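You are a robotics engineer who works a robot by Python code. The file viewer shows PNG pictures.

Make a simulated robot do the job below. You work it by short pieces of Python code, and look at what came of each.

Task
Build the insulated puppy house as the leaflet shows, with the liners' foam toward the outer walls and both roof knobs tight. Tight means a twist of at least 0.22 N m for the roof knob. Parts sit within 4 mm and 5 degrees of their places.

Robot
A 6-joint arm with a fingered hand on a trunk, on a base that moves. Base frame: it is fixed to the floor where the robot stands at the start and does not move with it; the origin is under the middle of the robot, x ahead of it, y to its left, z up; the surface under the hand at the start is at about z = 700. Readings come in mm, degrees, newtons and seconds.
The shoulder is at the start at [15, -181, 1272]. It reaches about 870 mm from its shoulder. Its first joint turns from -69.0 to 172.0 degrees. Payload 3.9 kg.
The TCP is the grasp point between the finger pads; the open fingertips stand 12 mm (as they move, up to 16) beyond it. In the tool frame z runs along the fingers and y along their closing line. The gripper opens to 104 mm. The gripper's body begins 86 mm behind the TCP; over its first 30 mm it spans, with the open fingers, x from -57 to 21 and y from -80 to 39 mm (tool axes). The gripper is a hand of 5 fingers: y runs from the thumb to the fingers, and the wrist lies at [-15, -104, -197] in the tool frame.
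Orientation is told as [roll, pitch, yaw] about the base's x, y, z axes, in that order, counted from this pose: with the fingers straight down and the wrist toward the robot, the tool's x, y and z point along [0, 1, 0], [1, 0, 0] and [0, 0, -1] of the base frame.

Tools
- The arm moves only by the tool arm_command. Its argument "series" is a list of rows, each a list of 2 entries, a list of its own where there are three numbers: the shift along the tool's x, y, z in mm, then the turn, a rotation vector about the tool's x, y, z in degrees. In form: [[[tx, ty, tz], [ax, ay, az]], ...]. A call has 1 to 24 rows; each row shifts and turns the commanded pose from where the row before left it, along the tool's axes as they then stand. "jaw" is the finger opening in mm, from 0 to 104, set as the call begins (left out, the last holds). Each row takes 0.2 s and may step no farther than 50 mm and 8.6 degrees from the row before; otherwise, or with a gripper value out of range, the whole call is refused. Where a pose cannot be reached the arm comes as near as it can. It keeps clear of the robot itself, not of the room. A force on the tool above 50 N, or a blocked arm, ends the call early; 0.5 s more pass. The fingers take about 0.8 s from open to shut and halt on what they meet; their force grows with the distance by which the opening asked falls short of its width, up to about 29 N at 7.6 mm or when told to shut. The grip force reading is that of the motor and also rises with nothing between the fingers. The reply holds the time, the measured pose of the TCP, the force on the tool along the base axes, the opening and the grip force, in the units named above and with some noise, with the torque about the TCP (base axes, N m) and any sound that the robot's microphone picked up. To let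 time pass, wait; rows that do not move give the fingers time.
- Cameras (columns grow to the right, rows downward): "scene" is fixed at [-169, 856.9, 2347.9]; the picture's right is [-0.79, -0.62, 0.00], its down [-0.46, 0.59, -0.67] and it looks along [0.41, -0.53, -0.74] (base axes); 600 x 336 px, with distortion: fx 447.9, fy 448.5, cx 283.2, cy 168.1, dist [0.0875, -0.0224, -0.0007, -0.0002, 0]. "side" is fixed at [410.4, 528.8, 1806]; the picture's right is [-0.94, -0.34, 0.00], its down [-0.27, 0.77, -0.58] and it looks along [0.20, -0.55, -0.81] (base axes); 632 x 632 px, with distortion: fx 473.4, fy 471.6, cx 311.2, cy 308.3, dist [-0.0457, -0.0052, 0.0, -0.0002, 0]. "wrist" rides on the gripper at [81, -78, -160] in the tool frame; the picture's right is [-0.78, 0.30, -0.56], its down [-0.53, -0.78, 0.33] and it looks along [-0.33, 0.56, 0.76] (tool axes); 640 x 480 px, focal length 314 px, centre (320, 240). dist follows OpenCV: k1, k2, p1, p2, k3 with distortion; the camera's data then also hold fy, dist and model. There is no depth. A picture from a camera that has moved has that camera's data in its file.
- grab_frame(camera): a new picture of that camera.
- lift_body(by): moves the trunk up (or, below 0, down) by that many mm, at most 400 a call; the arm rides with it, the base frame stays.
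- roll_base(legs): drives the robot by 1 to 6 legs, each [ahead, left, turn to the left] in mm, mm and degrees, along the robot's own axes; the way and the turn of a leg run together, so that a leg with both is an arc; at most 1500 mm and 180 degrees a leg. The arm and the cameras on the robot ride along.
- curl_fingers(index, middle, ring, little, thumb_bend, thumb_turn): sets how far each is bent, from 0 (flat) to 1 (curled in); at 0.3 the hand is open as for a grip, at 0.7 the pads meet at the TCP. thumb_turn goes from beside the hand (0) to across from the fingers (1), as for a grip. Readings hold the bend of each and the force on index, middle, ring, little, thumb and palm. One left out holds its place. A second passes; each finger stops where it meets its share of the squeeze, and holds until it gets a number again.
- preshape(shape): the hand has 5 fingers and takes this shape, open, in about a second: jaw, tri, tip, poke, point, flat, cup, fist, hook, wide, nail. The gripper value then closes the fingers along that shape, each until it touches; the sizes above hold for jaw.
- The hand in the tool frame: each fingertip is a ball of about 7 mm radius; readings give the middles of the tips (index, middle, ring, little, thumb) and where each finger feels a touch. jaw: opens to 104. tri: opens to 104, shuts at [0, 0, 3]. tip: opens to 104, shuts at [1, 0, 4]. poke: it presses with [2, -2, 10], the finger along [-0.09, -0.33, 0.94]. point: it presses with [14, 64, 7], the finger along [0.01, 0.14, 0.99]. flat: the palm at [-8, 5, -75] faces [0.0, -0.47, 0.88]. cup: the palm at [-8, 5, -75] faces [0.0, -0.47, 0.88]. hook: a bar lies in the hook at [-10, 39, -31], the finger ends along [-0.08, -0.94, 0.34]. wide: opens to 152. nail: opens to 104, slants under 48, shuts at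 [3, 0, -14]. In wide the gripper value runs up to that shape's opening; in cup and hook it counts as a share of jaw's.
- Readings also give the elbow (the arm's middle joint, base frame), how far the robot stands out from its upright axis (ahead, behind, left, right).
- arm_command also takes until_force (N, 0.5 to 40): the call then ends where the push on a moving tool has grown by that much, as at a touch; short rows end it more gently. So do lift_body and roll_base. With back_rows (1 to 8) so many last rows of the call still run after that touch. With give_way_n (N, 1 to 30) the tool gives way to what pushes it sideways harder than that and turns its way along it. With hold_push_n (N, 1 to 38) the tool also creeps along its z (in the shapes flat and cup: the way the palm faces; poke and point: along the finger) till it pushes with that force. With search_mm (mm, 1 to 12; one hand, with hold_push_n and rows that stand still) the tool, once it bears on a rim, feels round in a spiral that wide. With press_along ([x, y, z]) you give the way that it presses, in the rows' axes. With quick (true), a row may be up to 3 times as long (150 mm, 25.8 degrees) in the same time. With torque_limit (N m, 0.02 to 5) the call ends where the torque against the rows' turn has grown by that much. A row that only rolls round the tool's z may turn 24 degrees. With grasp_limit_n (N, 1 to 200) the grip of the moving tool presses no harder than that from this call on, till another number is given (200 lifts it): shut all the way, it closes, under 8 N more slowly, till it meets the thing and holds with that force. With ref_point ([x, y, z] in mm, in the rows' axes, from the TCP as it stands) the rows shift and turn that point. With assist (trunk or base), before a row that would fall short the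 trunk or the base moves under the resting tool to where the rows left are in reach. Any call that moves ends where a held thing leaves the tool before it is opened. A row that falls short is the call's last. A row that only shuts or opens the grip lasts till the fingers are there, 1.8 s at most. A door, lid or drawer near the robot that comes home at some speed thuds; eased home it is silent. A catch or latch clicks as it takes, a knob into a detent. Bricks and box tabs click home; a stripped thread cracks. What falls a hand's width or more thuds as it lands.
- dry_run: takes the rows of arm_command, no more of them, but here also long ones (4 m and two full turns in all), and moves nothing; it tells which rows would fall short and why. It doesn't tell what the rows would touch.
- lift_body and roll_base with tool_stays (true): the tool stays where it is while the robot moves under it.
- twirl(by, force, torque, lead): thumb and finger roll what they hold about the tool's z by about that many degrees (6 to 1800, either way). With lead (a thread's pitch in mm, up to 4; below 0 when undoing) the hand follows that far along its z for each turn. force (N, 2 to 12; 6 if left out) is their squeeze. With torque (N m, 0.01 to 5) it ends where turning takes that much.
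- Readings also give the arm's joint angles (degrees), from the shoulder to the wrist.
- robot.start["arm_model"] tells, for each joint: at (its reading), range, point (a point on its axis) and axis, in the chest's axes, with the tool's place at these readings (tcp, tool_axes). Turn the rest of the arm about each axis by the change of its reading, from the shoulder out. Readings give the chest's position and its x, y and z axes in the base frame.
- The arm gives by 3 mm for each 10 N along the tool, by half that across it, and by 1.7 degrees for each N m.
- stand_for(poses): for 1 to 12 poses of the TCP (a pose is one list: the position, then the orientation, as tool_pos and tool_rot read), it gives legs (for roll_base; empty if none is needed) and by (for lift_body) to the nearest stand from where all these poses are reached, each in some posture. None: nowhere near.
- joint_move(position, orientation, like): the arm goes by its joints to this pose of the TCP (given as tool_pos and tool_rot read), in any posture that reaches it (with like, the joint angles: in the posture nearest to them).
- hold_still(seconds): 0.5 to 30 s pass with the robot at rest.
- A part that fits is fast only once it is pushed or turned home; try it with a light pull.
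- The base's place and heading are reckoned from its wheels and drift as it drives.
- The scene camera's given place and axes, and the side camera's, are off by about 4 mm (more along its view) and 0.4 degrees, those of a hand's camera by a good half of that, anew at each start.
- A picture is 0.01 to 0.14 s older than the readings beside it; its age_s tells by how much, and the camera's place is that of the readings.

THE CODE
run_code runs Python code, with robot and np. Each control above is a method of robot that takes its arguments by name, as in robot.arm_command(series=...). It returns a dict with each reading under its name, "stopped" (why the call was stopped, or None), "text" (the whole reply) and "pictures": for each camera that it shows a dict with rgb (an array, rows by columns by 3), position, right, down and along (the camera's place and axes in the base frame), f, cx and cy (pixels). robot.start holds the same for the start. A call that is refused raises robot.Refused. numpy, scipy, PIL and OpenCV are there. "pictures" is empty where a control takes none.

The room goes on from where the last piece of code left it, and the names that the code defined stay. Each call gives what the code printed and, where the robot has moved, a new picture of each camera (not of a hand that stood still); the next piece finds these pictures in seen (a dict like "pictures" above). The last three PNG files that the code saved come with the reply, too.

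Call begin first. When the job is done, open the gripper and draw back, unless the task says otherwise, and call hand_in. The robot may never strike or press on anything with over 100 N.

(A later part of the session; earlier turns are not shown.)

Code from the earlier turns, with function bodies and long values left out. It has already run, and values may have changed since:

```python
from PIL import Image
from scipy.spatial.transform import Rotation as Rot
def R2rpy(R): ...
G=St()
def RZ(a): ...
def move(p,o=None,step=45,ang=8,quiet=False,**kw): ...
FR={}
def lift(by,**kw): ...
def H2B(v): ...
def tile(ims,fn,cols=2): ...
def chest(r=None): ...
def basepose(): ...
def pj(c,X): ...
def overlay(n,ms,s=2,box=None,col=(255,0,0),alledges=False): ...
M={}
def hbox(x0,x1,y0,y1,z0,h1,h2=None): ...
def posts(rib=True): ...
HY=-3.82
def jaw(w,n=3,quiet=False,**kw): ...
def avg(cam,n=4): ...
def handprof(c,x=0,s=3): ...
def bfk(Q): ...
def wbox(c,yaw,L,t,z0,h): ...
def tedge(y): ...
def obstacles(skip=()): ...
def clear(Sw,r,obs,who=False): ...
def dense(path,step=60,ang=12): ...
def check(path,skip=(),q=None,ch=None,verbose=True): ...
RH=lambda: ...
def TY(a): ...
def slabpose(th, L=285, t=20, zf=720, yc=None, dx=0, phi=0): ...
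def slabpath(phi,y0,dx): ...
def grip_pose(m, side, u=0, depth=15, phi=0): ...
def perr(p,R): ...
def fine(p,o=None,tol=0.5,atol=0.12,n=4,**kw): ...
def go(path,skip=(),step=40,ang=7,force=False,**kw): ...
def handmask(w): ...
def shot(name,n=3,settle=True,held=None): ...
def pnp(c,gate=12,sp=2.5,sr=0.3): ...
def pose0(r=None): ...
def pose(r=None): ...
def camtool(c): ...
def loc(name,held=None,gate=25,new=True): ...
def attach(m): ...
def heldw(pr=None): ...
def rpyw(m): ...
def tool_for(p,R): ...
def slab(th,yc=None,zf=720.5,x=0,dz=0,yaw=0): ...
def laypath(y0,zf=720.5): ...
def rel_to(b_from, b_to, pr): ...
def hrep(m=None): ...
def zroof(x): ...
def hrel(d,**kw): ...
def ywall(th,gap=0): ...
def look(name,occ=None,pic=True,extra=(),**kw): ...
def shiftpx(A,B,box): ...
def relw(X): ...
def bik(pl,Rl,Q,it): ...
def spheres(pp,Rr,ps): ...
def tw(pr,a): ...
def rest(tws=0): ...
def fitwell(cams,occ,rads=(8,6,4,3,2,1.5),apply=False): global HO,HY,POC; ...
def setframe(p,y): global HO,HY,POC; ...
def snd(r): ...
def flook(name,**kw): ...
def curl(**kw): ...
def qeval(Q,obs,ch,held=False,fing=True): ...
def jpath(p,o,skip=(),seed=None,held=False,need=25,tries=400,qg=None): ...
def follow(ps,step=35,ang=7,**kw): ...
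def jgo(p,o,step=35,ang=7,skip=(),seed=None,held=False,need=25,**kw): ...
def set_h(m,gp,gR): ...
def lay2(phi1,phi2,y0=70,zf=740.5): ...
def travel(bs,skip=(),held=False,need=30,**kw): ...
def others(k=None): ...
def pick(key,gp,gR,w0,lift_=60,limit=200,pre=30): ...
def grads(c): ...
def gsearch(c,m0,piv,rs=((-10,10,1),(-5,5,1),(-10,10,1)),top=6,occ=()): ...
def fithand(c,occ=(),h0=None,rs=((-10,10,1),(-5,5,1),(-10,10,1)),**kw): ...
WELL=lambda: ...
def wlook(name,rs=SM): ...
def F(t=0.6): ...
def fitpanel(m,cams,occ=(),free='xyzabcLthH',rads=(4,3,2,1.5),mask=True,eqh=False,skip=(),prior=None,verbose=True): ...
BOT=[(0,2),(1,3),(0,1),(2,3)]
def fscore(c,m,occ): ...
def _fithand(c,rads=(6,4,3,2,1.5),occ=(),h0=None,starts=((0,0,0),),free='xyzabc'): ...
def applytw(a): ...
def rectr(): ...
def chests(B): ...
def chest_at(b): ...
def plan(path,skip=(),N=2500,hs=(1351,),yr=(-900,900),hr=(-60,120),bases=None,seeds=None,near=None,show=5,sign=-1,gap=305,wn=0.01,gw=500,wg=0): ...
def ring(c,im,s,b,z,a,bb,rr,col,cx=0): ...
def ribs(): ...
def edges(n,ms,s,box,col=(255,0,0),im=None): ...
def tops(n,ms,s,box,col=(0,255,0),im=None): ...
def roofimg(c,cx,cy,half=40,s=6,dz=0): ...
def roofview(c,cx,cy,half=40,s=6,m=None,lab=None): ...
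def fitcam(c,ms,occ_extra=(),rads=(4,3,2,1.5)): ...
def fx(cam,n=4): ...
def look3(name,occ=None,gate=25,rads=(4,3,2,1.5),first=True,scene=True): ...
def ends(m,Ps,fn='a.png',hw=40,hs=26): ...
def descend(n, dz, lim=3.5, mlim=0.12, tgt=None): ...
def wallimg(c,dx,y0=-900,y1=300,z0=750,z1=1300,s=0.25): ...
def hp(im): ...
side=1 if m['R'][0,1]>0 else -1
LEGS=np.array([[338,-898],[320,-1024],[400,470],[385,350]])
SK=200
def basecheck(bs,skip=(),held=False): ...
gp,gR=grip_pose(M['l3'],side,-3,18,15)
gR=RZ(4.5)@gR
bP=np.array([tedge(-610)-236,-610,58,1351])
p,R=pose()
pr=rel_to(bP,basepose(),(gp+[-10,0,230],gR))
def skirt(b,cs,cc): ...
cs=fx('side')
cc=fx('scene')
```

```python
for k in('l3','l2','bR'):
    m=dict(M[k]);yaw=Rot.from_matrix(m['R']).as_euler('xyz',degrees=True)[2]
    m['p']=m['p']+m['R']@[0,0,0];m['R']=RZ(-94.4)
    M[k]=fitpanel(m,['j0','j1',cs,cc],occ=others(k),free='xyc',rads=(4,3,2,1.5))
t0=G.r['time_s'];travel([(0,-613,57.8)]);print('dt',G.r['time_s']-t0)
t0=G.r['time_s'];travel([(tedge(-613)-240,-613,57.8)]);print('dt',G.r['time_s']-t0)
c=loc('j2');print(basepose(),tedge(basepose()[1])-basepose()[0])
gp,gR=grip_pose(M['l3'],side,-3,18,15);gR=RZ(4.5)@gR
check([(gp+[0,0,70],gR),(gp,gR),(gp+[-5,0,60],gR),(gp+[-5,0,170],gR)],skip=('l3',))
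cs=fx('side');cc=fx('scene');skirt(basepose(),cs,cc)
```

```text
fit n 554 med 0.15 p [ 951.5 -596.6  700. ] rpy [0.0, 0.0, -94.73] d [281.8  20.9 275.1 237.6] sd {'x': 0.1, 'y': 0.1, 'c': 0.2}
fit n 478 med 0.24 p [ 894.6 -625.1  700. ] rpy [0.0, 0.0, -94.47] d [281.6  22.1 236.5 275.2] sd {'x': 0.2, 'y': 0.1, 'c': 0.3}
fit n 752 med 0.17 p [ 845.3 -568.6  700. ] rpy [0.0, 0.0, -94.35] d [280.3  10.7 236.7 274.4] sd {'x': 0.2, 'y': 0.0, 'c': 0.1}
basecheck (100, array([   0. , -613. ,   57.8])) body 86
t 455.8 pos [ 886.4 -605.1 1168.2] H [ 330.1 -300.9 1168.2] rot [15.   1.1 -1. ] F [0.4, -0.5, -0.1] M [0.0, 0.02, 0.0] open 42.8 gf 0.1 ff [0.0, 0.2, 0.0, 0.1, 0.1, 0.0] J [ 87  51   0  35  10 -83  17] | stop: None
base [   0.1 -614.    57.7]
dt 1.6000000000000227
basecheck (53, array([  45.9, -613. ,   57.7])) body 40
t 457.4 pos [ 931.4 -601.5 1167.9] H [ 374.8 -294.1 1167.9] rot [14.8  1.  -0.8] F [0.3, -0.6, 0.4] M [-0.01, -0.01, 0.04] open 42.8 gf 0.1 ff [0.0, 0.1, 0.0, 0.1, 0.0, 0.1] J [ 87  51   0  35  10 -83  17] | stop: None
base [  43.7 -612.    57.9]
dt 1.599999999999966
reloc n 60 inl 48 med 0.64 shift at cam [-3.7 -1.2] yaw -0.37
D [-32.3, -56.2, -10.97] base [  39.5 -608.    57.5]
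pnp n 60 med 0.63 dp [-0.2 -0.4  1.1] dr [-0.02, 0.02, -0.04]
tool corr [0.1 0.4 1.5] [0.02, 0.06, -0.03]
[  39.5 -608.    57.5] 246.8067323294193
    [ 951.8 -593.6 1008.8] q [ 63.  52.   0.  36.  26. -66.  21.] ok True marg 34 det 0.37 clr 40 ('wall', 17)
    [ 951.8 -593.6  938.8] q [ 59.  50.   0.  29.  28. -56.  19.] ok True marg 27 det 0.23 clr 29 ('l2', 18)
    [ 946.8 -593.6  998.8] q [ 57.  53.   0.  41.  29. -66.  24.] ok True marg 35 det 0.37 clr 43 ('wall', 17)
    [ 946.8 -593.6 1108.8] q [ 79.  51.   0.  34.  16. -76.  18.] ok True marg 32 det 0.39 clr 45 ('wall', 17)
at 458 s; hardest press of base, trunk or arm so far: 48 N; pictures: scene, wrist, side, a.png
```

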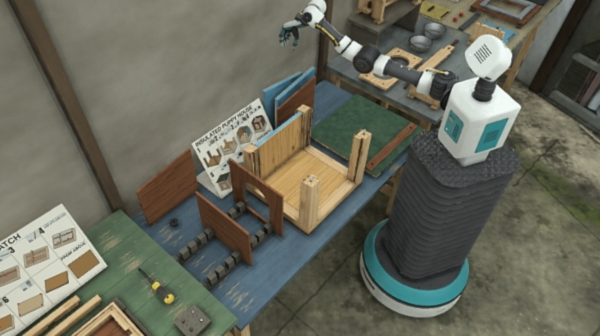

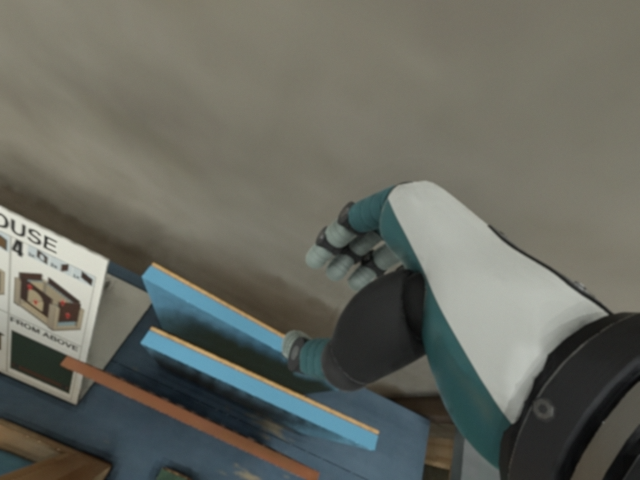

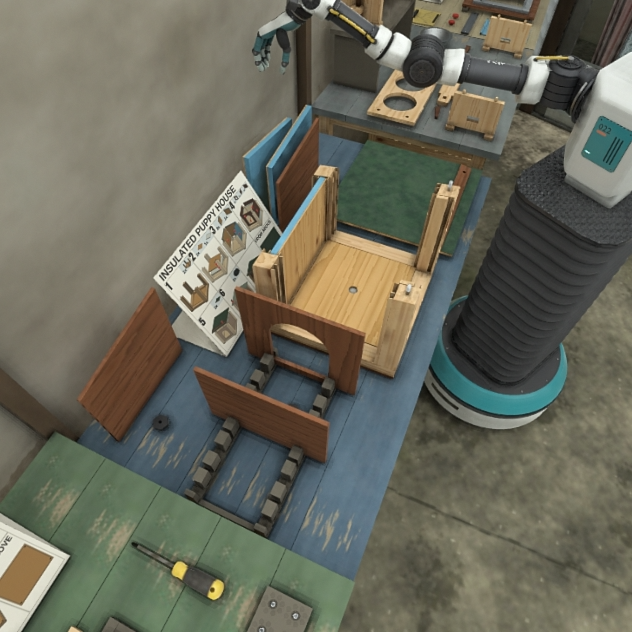

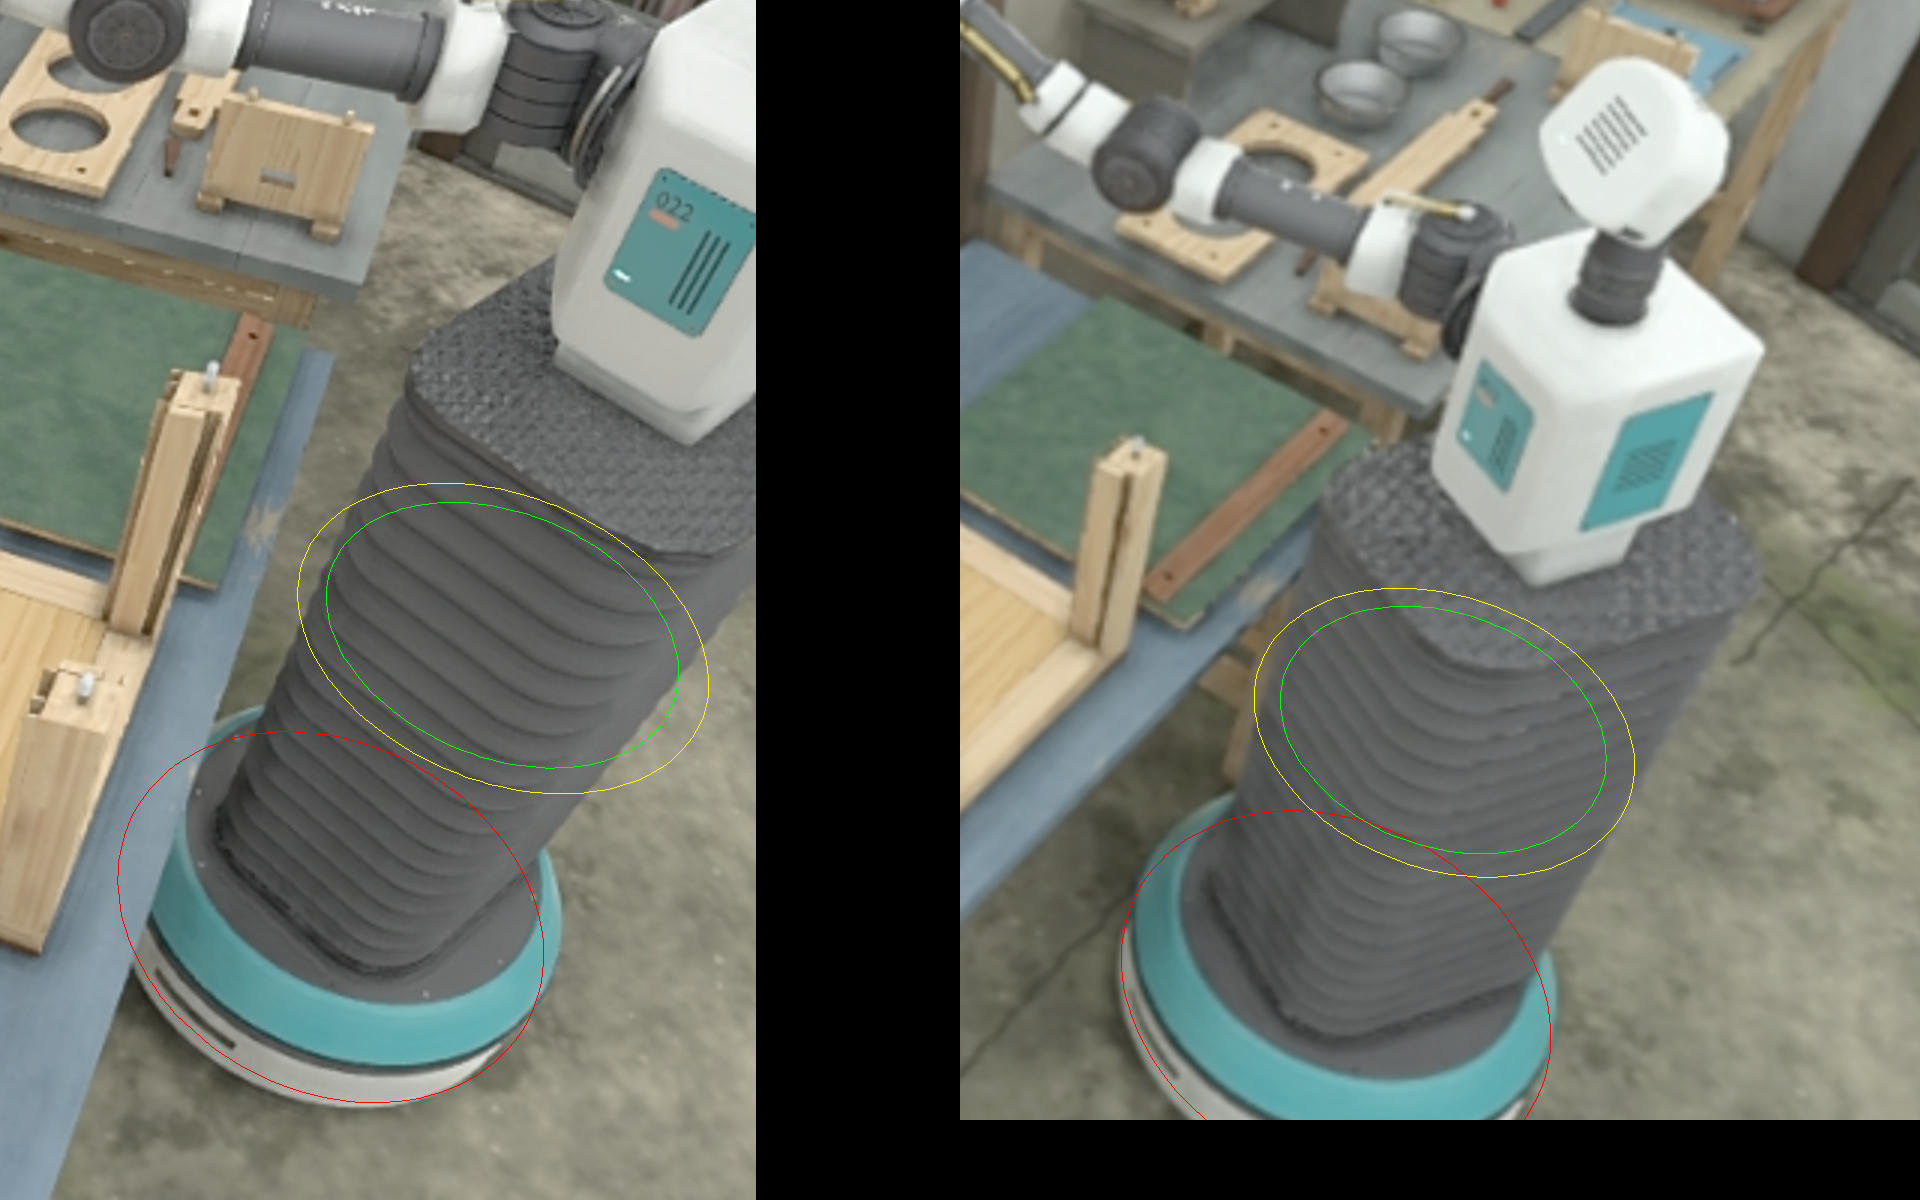

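```python
b=basepose();travel([(b[0]+12,b[1],b[2])])
jaw(38,3)
go([(gp+[0,0,65],gR)],skip=('l3',),step=25)
fine(gp+[0,0,65],gR,n=2,tol=1,atol=.4)
c=loc('j3')
for k in('l3','l2'):
    mm=fitpanel(M[k],['j3'],occ=others(k),free='xyc',rads=(4,3,2,1.5),skip=BOT);print(k,mm['p']-M[k]['p']);globals()['m_'+k]=mm
overlay('j3',[m_l3,m_l2,M['bR']],1.6).save('a.png')
```

```text
basecheck (46, array([  51.5, -608. ,   57.5])) body 35
t 459.3 pos [ 940.5 -603.8 1167.6] H [ 384.  -295.7 1167.6] rot [14.8  1.  -1.3] F [-0.6, 0.4, -0.1] M [-0.02, -0.01, -0.01] open 42.8 gf 0.2 ff [0.0, 0.0, 0.1, 0.0, 0.1, 0.0] J [ 87  51   0  35  10 -83  17] | stop: None
base [  53.5 -608.3   57.4]
t 461.1 pos [ 937.6 -602.9 1166.8] H [ 381.  -295.1 1166.8] rot [14.8  1.  -1.3] F [-0.1, 0.0, 0.1] M [-0.01, 0.03, -0.01] open 36.4 gf 0.0 ff [0.0, 0.1, 0.0, 0.1, 0.0, 0.1] J [ 85  51   0  37  11 -84  18] | stop: None
    [ 951.8 -593.6 1003.8] q [ 52.  55.   0.  48.  32. -68.  27.] ok True marg 32 det 0.49 clr 40 ('wall', 17)
t 463.6 pos [ 951.4 -592.4 1001.9] H [ 394.1 -283.5 1001.9] rot [15.2  0.3 -0.2] F [-0.2, 0.4, 0.4] M [-0.04, 0.03, -0.01] open 36.4 gf 0.0 ff [0.0, 0.0, 0.0, 0.0, 0.0, 0.1] J [ 56  54   0  44  30 -67  25] | stop: None
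fine err [ 0.8  0.8 -1.1] [-0.1, 0.3, -0.06] F [0.0, 0.6, -0.4]
reloc: too few
tool corr [-0.8 -0.1 -0.4] [-0.02, 0.05, 0.08]
fit n 121 med 0.46 p [ 950.  -597.8  700. ] rpy [0.0, 0.0, -94.51] d [281.8  20.9 275.1 237.6] sd {'x': 0.2, 'y': 0.1, 'c': 0.2}
l3 [-1.5 -1.2  0. ]
fit n 71 med 0.06 p [ 893.4 -625.9  700. ] rpy [0.0, 0.0, -94.5] d [281.6  22.1 236.5 275.2] sd {'x': 0.2, 'y': 0.1, 'c': 0.1}
l2 [-1.2 -0.8  0. ]
at 466 s; hardest press of base, trunk or arm so far: 48 N; pictures: scene, wrist, side, a.png
```

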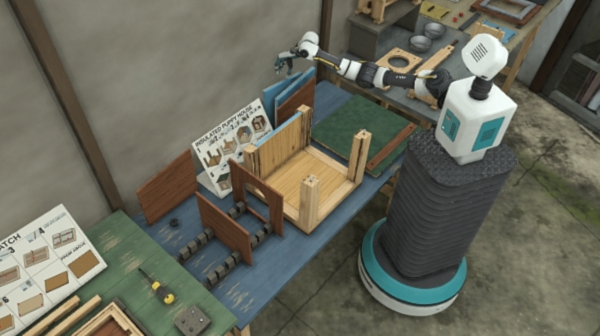

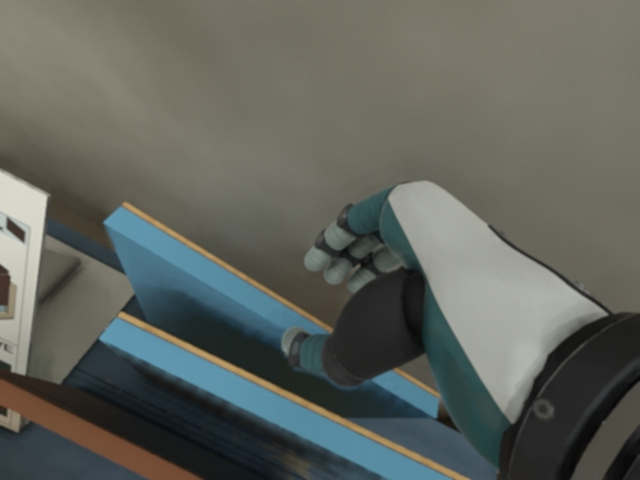

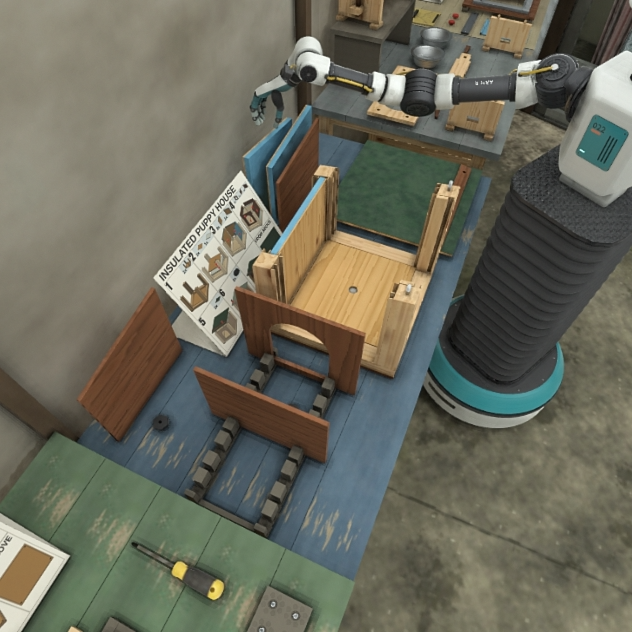

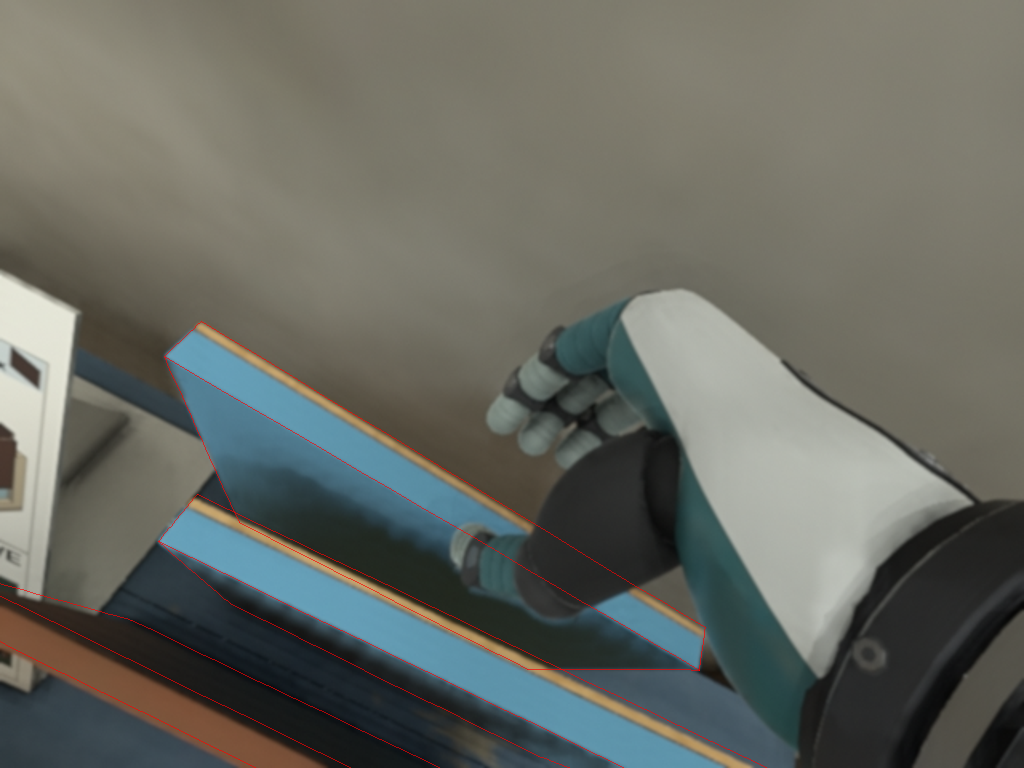

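```python
M['l3']=m_l3;M['l2']=m_l2
gp,gR=grip_pose(M['l3'],side,-4,17,15);gR=RZ(5)@gR;gp=gp+gR[:,1]*2
pick('l3',gp,gR,36)
r=move(pose()[0]+[0,0,20],step=6,until_force=8)
r=move(pose()[0]+[0,0,40],step=10,until_force=6)
hL=M.pop('l3');G.pin=None
m=look3('j4',occ=others());overlay('j4',[m,M['l2']],1.6).save('a.png')
```

```text
fine err [ 1.2  1.2 -1.6] [0.32, -0.35, 0.08] F [-0.1, 0.4, 0.5]
t 468.9 pos [ 952.2 -594.6  940.5] H [ 395.1 -285.7  940.5] rot [14.9  0.1  0.5] F [0.4, 0.0, -0.8] M [0.02, 0.05, 0.02] open 36.4 gf 0.0 ff [0.1, 0.1, 0.0, 0.0, 0.0, 0.0] J [ 53  52   0  36  31 -58  22] | stop: None
fine err [-1.8  1.1 -1.3] [0.22, -0.35, -0.02] F [0.4, 0.4, 0.0]
t 473.0 pos [ 954.2 -594.6  941. ] H [ 397.  -285.5  941. ] rot [14.8  0.4  0.5] F [0.0, 0.0, -0.2] M [0.01, -0.02, 0.06] open 9.3 gf 28.9 ff [16.9, 7.6, 3.8, 0.3, 28.2, 0.1] J [ 54  52   0  36  31 -58  22] | stop: None
[[6.8, 12.8, 3.5], [-9.4, 11.2, 4.3], [-27.9, 9.7, 0.6], [-41.7, 7.2, -12.7], [3.1, -18.0, 2.9]]
t 474.4 pos [ 952.8 -593.4  960.8] H [ 395.5 -284.5  960.8] rot [14.7  0.4  0.5] F [0.2, -1.1, -1.5] M [0.0, 0.0, 0.01] open 9.1 gf 28.2 ff [16.8, 7.8, 3.6, 0.0, 28.2, 0.0] J [ 53  53   0  40  31 -62  23] | stop: None
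t 477.2 pos [ 950.4 -592.7 1000.9] H [ 393.  -284.  1000.9] rot [14.8  0.4  0.5] F [0.4, -0.1, -2.5] M [0.02, -0.02, 0.0] open 8.9 gf 29.1 ff [15.4, 8.3, 4.8, 0.6, 29.1, 0.0] J [ 56  54   0  43  30 -67  24] | stop: None
reloc: too few
tool corr [ 1.3 -0.2 -0.5] [0.16, -0.06, 0.13]
scores [57, 84, 84, 66, 84, 84, 39] TCP in panel [  1.7   0.2 244.5] turn since last [-2.23, -1.85, -3.31]
TCP in panel [ -2.7   1.6 241.1] turn [-1.61, -0.87, -2.7]
held: bottom ends [ 394.6 -148.8  757.8] [ 379.5 -430.2  761.3] top ends [ 401.9 -145.8 1032.8] [ 385.8 -427.5  998.8] rpy(H) [-1.5, -0.72, -93.07]
at 478 s; hardest press of base, trunk or arm so far: 48 N; pictures: scene, wrist, side, a.png
```

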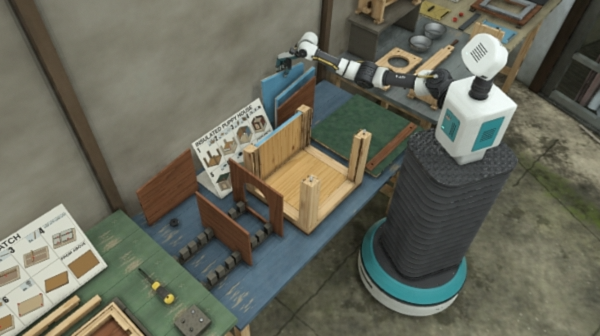

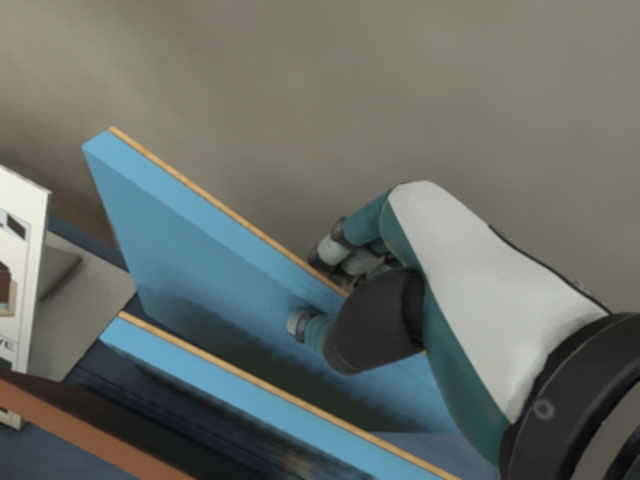

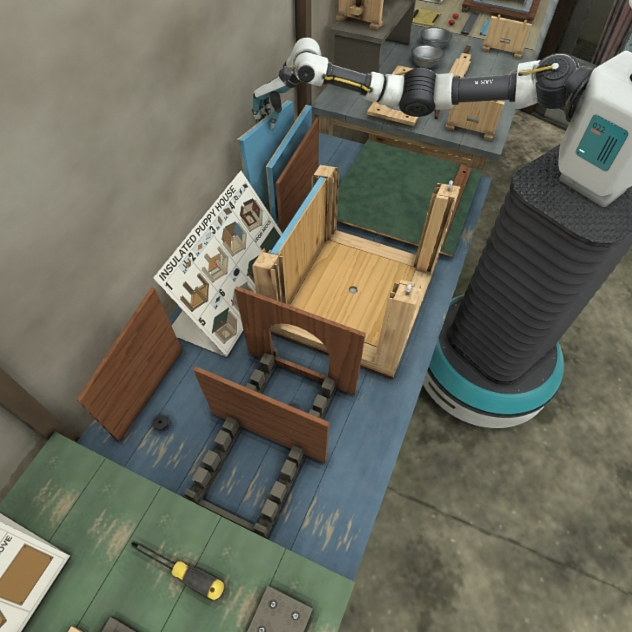

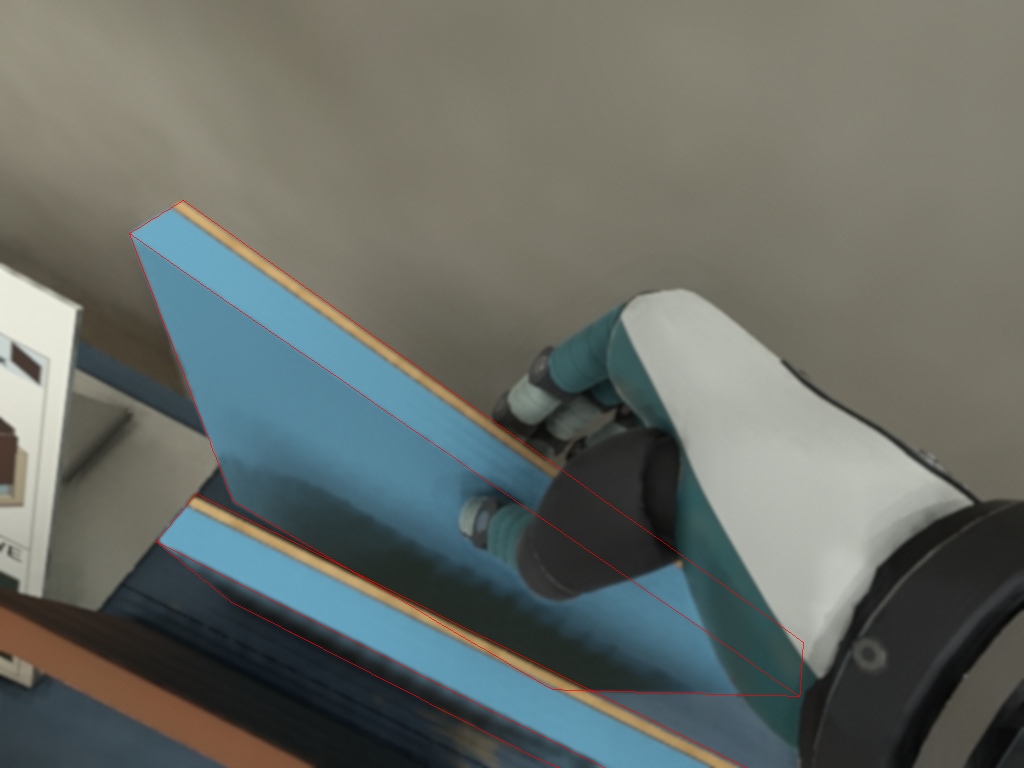

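```python
a=tool_for(H2B([394,-289,765]),RZ(HY-90))
go([a],step=10,ang=1.5,until_force=4)
lift(128);hrep()
a=tool_for(H2B([392,-289,1010]),RZ(HY-90))
go([a],step=20,until_force=4);hrep()
m=look3('j5',occ=others());overlay('j5',[m,M['l2'],M['bR']],1.6).save('a.png')
```

```text
[ 952.7 -595.3 1006.1] q [ 51.  57.   0.  49.  36. -67.  23.] ok True marg 47 det 0.47 clr 39 ('wall', 17)
t 478.7 pos [ 955.1 -596.4 1007.5] H [ 398.  -287.3 1007.5] rot [15.9 -1.5  3.7] F [0.1, 0.1, -1.7] M [-0.01, 0.0, 0.04] open 8.9 gf 29.1 ff [15.1, 8.1, 5.3, 0.5, 29.1, 0.1] J [ 55  55   0  44  34 -66  20] | stop: None
t 481.1 pos [ 955.5 -596.6 1132. ] H [ 398.4 -287.4 1132. ] rot [15.9 -1.4  3.8] F [0.1, -0.2, -1.7] M [-0.02, -0.03, 0.02] open 8.7 gf 29.3 ff [15.3, 8.4, 4.9, 0.6, 29.0, 0.0] J [ 59  52   0  37  30 -64  17] | stop: None
chest [185.2, -553.9, 1350.8] [[0.3688, 0.9295, -0.0013], [-0.9295, 0.3688, 0.005], [0.0051, -0.0006, 1.0]] [-456.0, 1.0]
held: bottom ends [ 396.4 -147.6  891.8] [ 397.1 -429.4  889.9] top ends [ 396.5 -149.5 1166.9] [ 397.2 -431.  1127.5] rpy(H) [-0.02, 0.39, -89.87]
    [ 950.7 -595.1 1251.1] q [ 76.  52.   0.  37.  19. -77.  15.] ok True marg 35 det 0.41 clr 35 ('wall', 17)
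t 486.9 pos [ 948.2 -593.4 1255.1] H [ 391.  -284.8 1255.1] rot [15.3 -1.7  4. ] F [0.3, 0.1, -1.6] M [-0.02, -0.01, -0.03] open 8.6 gf 28.9 ff [15.3, 7.1, 3.6, 2.8, 28.9, 0.0] J [ 78  51   0  35  17 -76  14] | stop: None
held: bottom ends [ 390.1 -147.3 1013.6] [ 391.7 -429.1 1014.4] top ends [ 388.4 -146.5 1288.6] [ 390.2 -428.4 1252. ] rpy(H) [0.36, -0.17, -89.68]
reloc n 86 inl 74 med 0.61 shift at cam [1.4 0.4] yaw 0.10
D [-31.79, -57.27, -10.87] base [  54.8 -609.2   57.5]
pnp n 87 med 0.59 dp [0.3 1.1 5.1] dr [-0.29, 0.18, -0.19]
tool corr [-0.4  0.6  3.8] [-0.27, 0.2, -0.2]
scores [123, 118, 118, 117, 123, 122, 82] TCP in panel [ -4.6   2.4 241.7] turn since last [0.74, -0.44, 0.15]
TCP in panel [ -5.    2.7 245.2] turn [0.96, -0.18, 0.13]
held: bottom ends [ 392.  -151.  1012.8] [ 393.  -432.7 1016.2] top ends [ 386.8 -147.6 1287.8] [ 388.6 -429.9 1253.8] rpy(H) [1.07, -0.7, -89.79]
at 487 s; hardest press of base, trunk or arm so far: 48 N; pictures: scene, wrist, side, a.png
```

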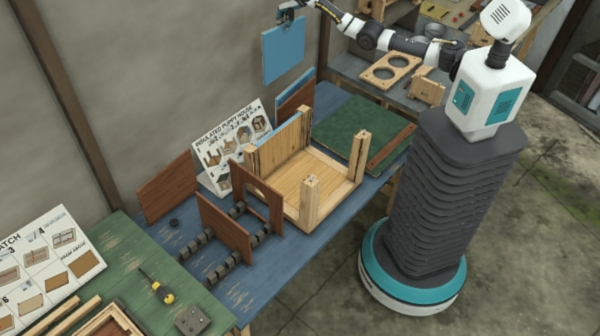

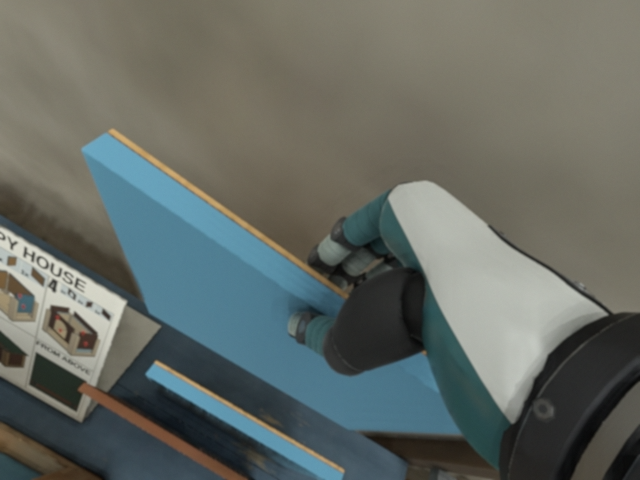

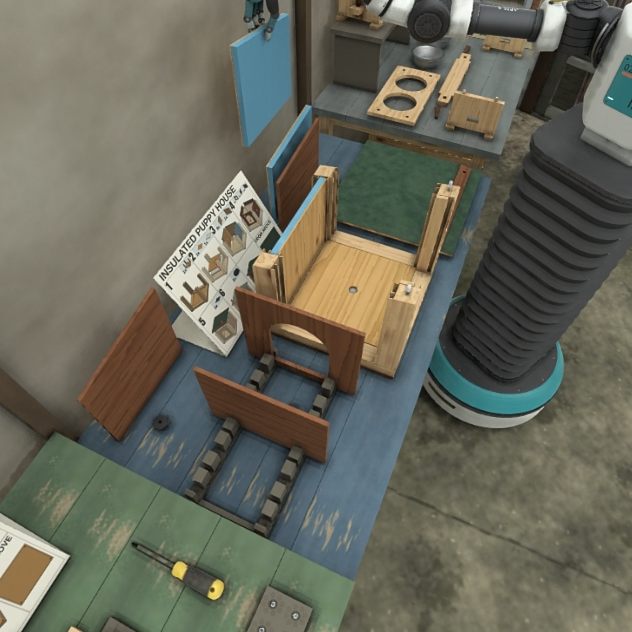

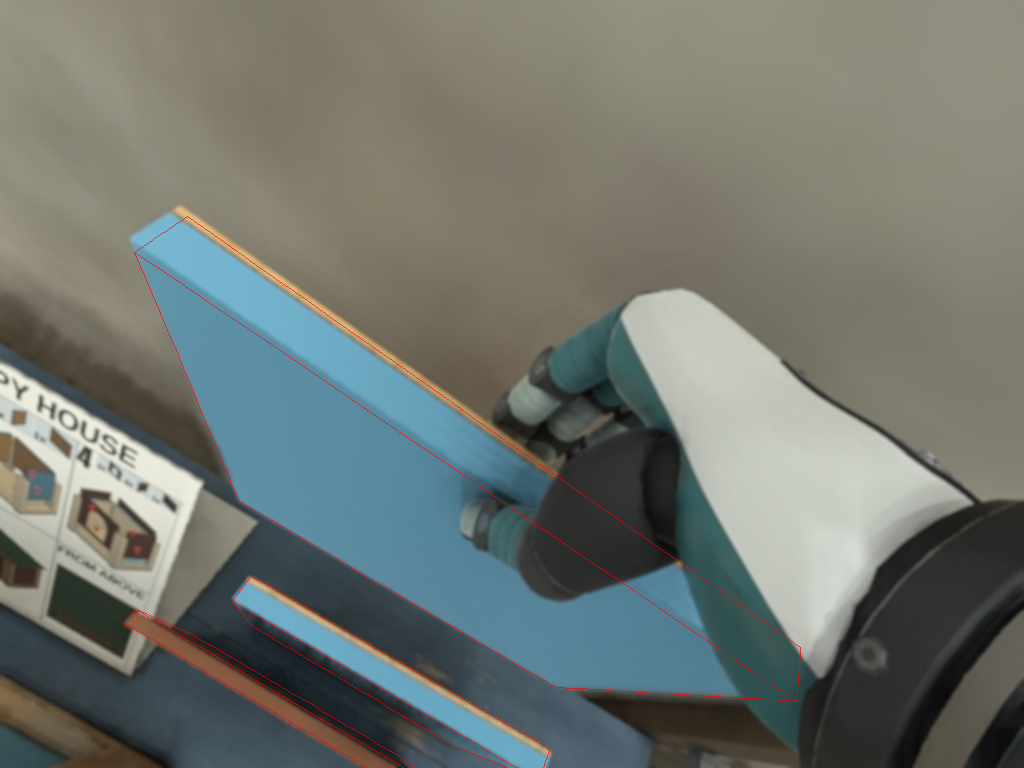

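```python
m=fithand(FR['j5'],occ=others(),rs=((-4,4,1),(-4,4,1),(-4,4,1)))
b=basepose();travel([(b[0]-160,b[1]-40,b[2])],held=True,need=15)
p,R=pose();go([(p+[-20,0,70],R)],step=25)
Rp=RZ(HY)
a=tool_for(H2B([0,-168.2,1085]),Rp);b_=tool_for(H2B([0,-168.2,746.5]),Rp);print(a[0],R2rpy(a[1]))
res=plan([a,b_],N=12000,hs=(1351,),yr=(-1000,-300),hr=(40,130),gap=250,gw=200,show=8)
for r_ in res: print(np.linalg.norm(LEGS-r_[0][:2],axis=1).min())
```

```text
scores [110, 123, 111, 118, 73, 110, 105] TCP in panel [ -4.6   2.4 241.7] turn since last [-0.22, -0.24, 0.03]
basecheck (28, array([ -25.2, -629.2,   57.5])) body 31
t 489.6 pos [ 788.2 -638.2 1254.6] H [ 234.6 -340.8 1254.6] rot [15.1 -1.5  3.9] F [-0.9, -1.0, -2.0] M [-0.01, -0.04, -0.05] open 8.8 gf 29.5 ff [15.4, 7.4, 2.9, 2.7, 28.3, 0.1] J [ 79  51   0  34  17 -76  14] | stop: None
base [-108.7 -657.    57.5]
    [ 768.2 -638.2 1324.6] q [ 84.  50.   0.  42.  13. -87.  15.] ok True marg 28 det 0.47 clr 203 ('wall', 17)
t 490.8 pos [ 766.6 -637.1 1323.1] H [ 212.9 -341.3 1323.1] rot [15.  -1.6  3.8] F [-0.4, -1.0, -1.8] M [0.0, -0.03, -0.01] open 8.8 gf 29.1 ff [15.4, 7.4, 2.8, 2.6, 28.4, 0.0] J [ 84  50   0  41  12 -86  14] | stop: None
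[ 562.1 -446.6 1326.7] [16.  -0.7 93.5]
 base [   8. -991.   87. 1351.] gap 250 marg 14 det 0.30 clr 84 q0 [  94.   37.    0.   31.   34. -101.  -25.] q1 [ 56.  38.   0.  31.  56. -71. -38.]
 base [   9. -971.   81. 1351.] gap 251 marg 14 det 0.27 clr 84 q0 [  94.   30.    0.   30.   34. -101.  -25.] q1 [ 60.  31.   0.  28.  51. -72. -40.]
 base [   4. -975.   83. 1351.] gap 255 marg 13 det 0.32 clr 84 q0 [  94.   34.    0.   32.   35. -102.  -25.] q1 [ 57.  35.   0.  31.  54. -72. -39.]
 base [   6. -973.   82. 1351.] gap 253 marg 13 det 0.34 clr 84 q0 [  93.   33.    0.   32.   35. -102.  -24.] q1 [ 57.  33.   0.  31.  53. -72. -39.]
 base [   7. -940.   73. 1351.] gap 255 marg 13 det 0.34 clr 84 q0 [  93.   24.    0.   32.   35. -102.  -24.] q1 [ 61.  25.   0.  29.  48. -73. -41.]
 base [  10. -961.   78. 1351.] gap 250 marg 13 det 0.43 clr 84 q0 [  92.   29.    0.   35.   36. -102.  -23.] q1 [ 57.  29.   0.  33.  51. -73. -38.]
 base [   3. -994.   90. 1351.] gap 255 marg 13 det 0.34 clr 84 q0 [  93.   40.    0.   33.   35. -102.  -25.] q1 [ 52.  42.   0.  33.  59. -72. -37.]
 base [   4. -940.   74. 1351.] gap 258 marg 13 det 0.36 clr 84 q0 [  93.   25.    0.   33.   36. -102.  -25.] q1 [ 60.  26.   0.  30.  49. -74. -41.]
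313.8548027177392
315.80040321304966
319.79743297454513
317.8967357253062
324.1060008300241
316.1312028643556
318.1754630549765
327.0880177655279
at 491 s; hardest press of base, trunk or arm so far: 48 N; pictures: scene, wrist, side
```

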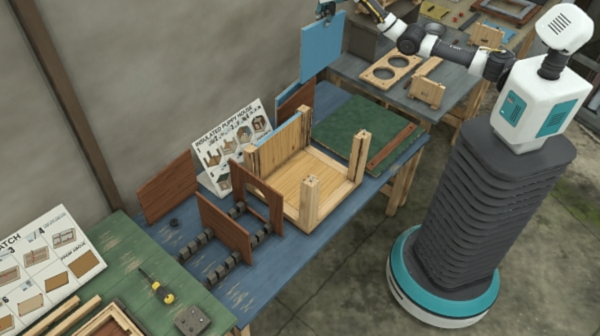

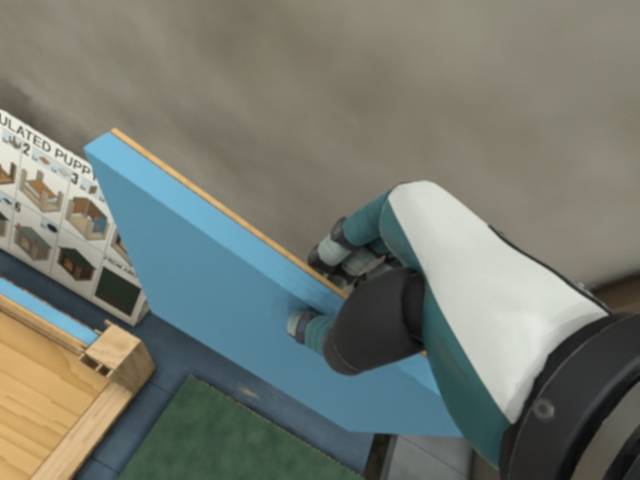

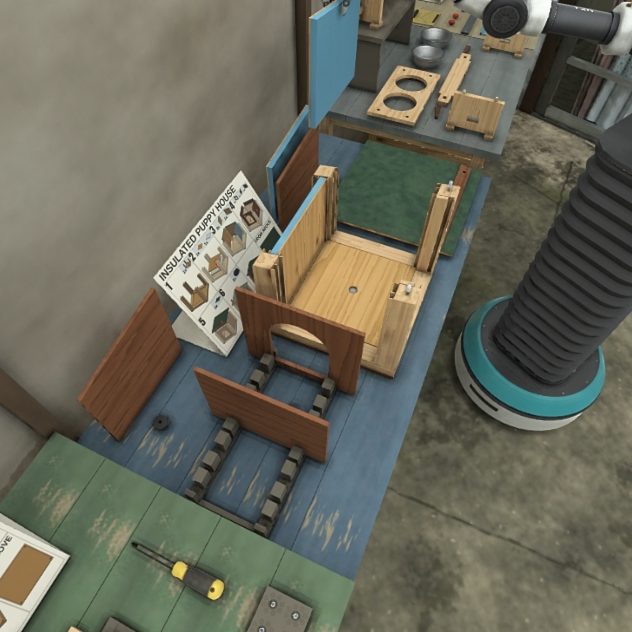

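```python
a=tool_for(H2B([0,-168.2,1050]),Rp)
res=plan([a,b_],N=12000,hs=(1351,),yr=(-800,-300),hr=(20,110),gap=255,gw=200,show=8)
for bb in [(-20,-760,65,1351),(-40,-700,55,1351),(0,-800,60,1351),(-50,-720,60,1351),(-20,-800,70,1351)]:
    print(bb)
    p,R=pose();pr=rel_to(basepose(),bb,(p,R))
    check([tool_for(H2B([0,-260,1070]),Rp),a,b_],ch=chest_at(bb))
```

```text
base [  10. -786.   77. 1351.] gap 264 marg 14 det 0.29 clr 84 q0 [  46.   65.    0.   93.   89. -101.    4.] q1 [  7.  58.   0.  89.  84. -65. -17.]
 base [  12. -796.   78. 1351.] gap 260 marg 14 det 0.32 clr 84 q0 [  47.   64.    0.   93.   87. -101.    4.] q1 [  8.  58.   0.  88.  83. -65. -16.]
 base [   9. -748.   73. 1351.] gap 267 marg 14 det 0.31 clr 84 q0 [  46.   65.    0.   96.   91. -101.    4.] q1 [  7.  57.   0.  91.  84. -66. -18.]
 base [  28. -646.   62. 1351.] gap 255 marg 14 det 0.28 clr 84 q0 [  44.   65.    0.  106.   99. -101.    5.] q1 [  4.  55.   0. 101.  84. -70. -19.]
 base [  -0. -736.   72. 1351.] gap 277 marg 14 det 0.29 clr 84 q0 [  46.   66.    0.   95.   92. -101.    2.] q1 [  7.  58.   0.  90.  86. -66. -20.]
 base [  26. -679.   65. 1351.] gap 255 marg 14 det 0.30 clr 84 q0 [  44.   64.    0.  104.   96. -101.    6.] q1 [  5.  55.   0.  99.  83. -69. -18.]
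 base [  23. -689.   66. 1351.] gap 258 marg 14 det 0.31 clr 84 q0 [  45.   64.    0.  103.   96. -101.    5.] q1 [  5.  55.   0.  98.  83. -69. -18.]
 base [  16. -761.   74. 1351.] gap 259 marg 13 det 0.34 clr 84 q0 [  46.   63.    0.   97.   89. -102.    5.] q1 [  8.  56.   0.  92.  82. -67. -16.]
(-20, -760, 65, 1351)
    [ 555.6 -538.2 1311.7] q [  53.   60.    0.   93.   92. -110.   -0.] ok True marg 5 det 0.49 clr 163 ('wall', 17)
    [ 562.1 -446.6 1291.7] q [  64.   39.    0.   79.   67. -115.   -9.] ok False marg 0 det 0.71 clr 246 ('stud-1', 2)
    [ 562.1 -446.6  988.2] q [ 31.  36.   0.  74.  66. -85. -30.] ok True marg 3 det 0.88 clr 84 ('post2', 14)
(-40, -700, 55, 1351)
    [ 555.6 -538.2 1311.7] q [  62.   47.    0.   86.   84. -115.   -7.] ok False marg 0 det 0.58 clr 165 ('wall', 17)
    [ 562.1 -446.6 1291.7] q [  70.   30.    0.   73.   63. -115.  -16.] ok False marg 0 det 0.88 clr 231 ('stud-1', 2)
    [ 562.1 -446.6  988.2] q [ 39.  28.   0.  66.  60. -91. -38.] ok False marg 0 det 0.98 clr 84 ('post2', 14)
(0, -800, 60, 1351)
    [ 555.6 -538.2 1311.7] q [  63.   39.    0.   90.   75. -115.   -1.] ok False marg 0 det 0.62 clr 128 ('wall', 17)
    [ 562.1 -446.6 1291.7] q [  71.   23.    0.   70.   53. -115.  -14.] ok False marg 0 det 0.95 clr 253 ('stud-1', 2)
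    [ 562.1 -446.6  988.2] q [ 42.  22.   0.  64.  52. -87. -33.] ok True marg 1 det 1.06 clr 84 ('post2', 14)
(-50, -720, 60, 1351)
    [ 555.6 -538.2 1311.7] q [  60.   53.    0.   85.   86. -115.   -7.] ok False marg 0 det 0.56 clr 180 ('wall', 17)
    [ 562.1 -446.6 1291.7] q [  69.   36.    0.   71.   64. -115.  -16.] ok False marg 0 det 0.80 clr 239 ('stud-1', 2)
    [ 562.1 -446.6  988.2] q [ 38.  34.   0.  65.  64. -88. -38.] ok True marg 0 det 0.91 clr 84 ('post2', 14)
(-20, -800, 70, 1351)
    [ 555.6 -538.2 1311.7] q [  52.   63.    0.   92.   91. -108.    1.] ok True marg 7 det 0.48 clr 178 ('wall', 17)
    [ 562.1 -446.6 1291.7] q [  65.   41.    0.   76.   65. -114.   -9.] ok True marg 1 det 0.68 clr 257 ('stud-1', 2)
    [ 562.1 -446.6  988.2] q [ 32.  39.   0.  71.  67. -82. -29.] ok True marg 5 det 0.86 clr 84 ('post2', 14)
at 491 s; hardest press of base, trunk or arm so far: 48 N; pictures: none, as the robot has not moved
```

```python
bI=np.array([0,-740,71.5,1351])
travel([(-109,-740,71.5),(0,-740,71.5)],held=True)
p,R=pose();hrep()
a1=tool_for(H2B([110,-250,1085]),RZ(HY-40));a2=tool_for(H2B([10,-190,1065]),Rp);a=tool_for(H2B([0,-168.2,1052]),Rp)
print(check([a1,a2,a,b_]))
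```

```text
basecheck (84, array([-109. , -740. ,   71.5])) body 53
t 493.1 pos [ 738.1 -512.2 1321.8] H [ 175.6 -218.7 1321.8] rot [15.  -1.7 18. ] F [0.2, 1.0, -2.2] M [0.0, 0.03, -0.03] open 8.8 gf 29.4 ff [15.4, 7.5, 2.3, 3.2, 28.6, 0.0] J [ 84  50   0  41  13 -86  14] | stop: None
base [-106.6 -738.2   71.6]
t 495.1 pos [ 844.5 -513.4 1323.8] H [ 281.8 -212.3 1323.8] rot [14.9 -1.5 18. ] F [-0.4, -0.5, -1.9] M [0.02, -0.01, 0.01] open 8.8 gf 28.5 ff [15.4, 7.6, 2.2, 3.2, 28.4, 0.0] J [ 84  50   0  41  13 -86  14] | stop: None
base [   0.2 -738.4   71.7]
held: bottom ends [ 250.3  -84.  1079.8] [ 321.  -356.7 1084.6] top ends [ 244.6  -80.6 1354.9] [ 316.1 -353.8 1322.1] rpy(H) [0.97, -0.96, -75.47]
    [ 668.8 -533.8 1326.7] q [  51.   70.    0.   96.   74. -104.   30.] ok False marg 11 det 0.10 clr 173 ('wall', 17)
    [ 570.5 -469.  1306.7] q [  49.   66.    0.   94.   93. -104.    2.] ok False marg 11 det 0.00 clr 316 ('stud-1', 17)
    [ 562.1 -446.6 1293.7] q [  49.   61.    0.   95.   89. -105.    3.] ok True marg 10 det 0.57 clr 299 ('stud-1', 2)
    [ 562.1 -446.6  988.2] q [ 10.  56.   0.  90.  83. -69. -19.] ok True marg 18 det 0.39 clr 84 ('post2', 14)
False
at 495 s; hardest press of base, trunk or arm so far: 48 N; pictures: scene, wrist, side
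```

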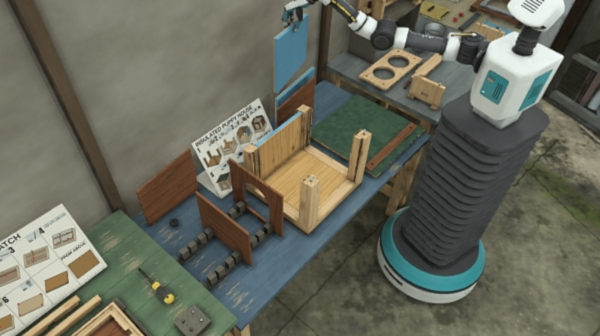

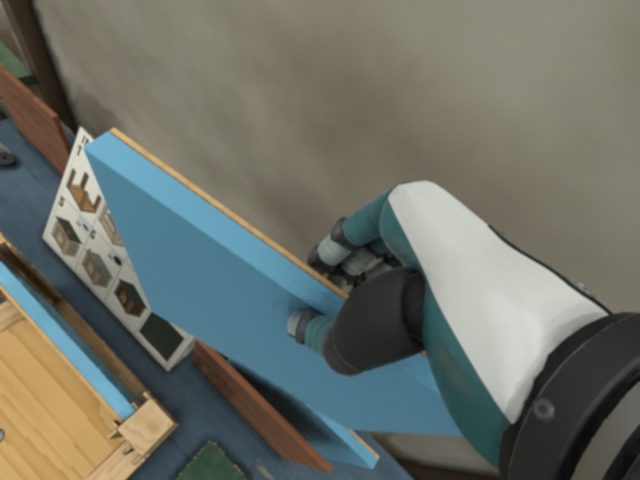

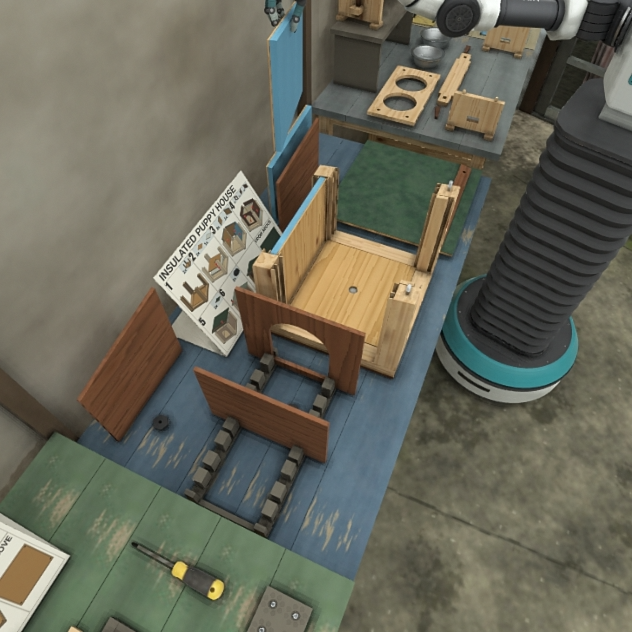

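```python
a1=tool_for(H2B([120,-150,1085]),RZ(HY-30));a2=tool_for(H2B([10,-160,1075]),Rp)
ok=check([a1,a2,a])
if ok:
    go([a1,a2],step=25,ang=4)
    m=look3('j6',gate=45);ends(m,[[-138,-168,1024],[138,-168,985]])
```

```text
[ 685.  -435.1 1326.7] q [  68.   51.    0.   72.   53. -108.    4.] ok True marg 7 det 0.61 clr 168 ('wall', 17)
    [ 572.6 -439.1 1316.7] q [  58.   55.    0.   89.   82. -113.    1.] ok True marg 2 det 0.65 clr 267 ('stud-1', 2)
    [ 562.1 -446.6 1293.7] q [  49.   61.    0.   95.   89. -105.    3.] ok True marg 10 det 0.57 clr 299 ('stud-1', 2)
    [ 685.  -435.1 1326.7] q [  68.   51.    0.   72.   53. -108.    4.] ok True marg 7 det 0.61 clr 168 ('wall', 17)
    [ 572.6 -439.1 1316.7] q [  58.   55.    0.   89.   82. -113.    1.] ok True marg 2 det 0.65 clr 267 ('stud-1', 2)
t 500.7 pos [ 574.4 -440.9 1316.8] H [   7.3 -159.3 1316.8] rot [15.5 -0.7 93.4] F [0.2, -0.4, -2.3] M [0.0, 0.0, 0.02] open 8.8 gf 29.4 ff [16.2, 6.0, 2.5, 2.7, 27.5, 0.0] J [  58   55    0   87   81 -113   -1] | stop: None
reloc n 14 inl 11 med 1.00 shift at cam [ 5.2 -1.9] yaw -0.25
D [-24.54, -56.69, -11.13] base [   4.2 -737.9   71.5]
pnp n 15 med 0.75 dp [-1.3  1.2  4. ] dr [-0.1, -0.1, -0.1]
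tool corr [-2.8 -0.5  3.9] [-0.2, -0.09, -0.18]
scores [125, 125, 125, 125, 68, 76, 113] TCP in panel [ -2.7   1.4 242.1] turn since last [0.34, -0.94, -0.22]
TCP in panel [ -1.8   1.2 243.2] turn [0.31, -0.8, -0.39]
held: bottom ends [-123.3 -159.  1074.6] [ 158.3 -163.8 1080.8] top ends [-129.4 -160.4 1349.6] [ 153.  -165.  1318.4] rpy(H) [0.31, -1.27, -0.96]
at 501 s; hardest press of base, trunk or arm so far: 48 N; pictures: scene, wrist, side, a.png
```

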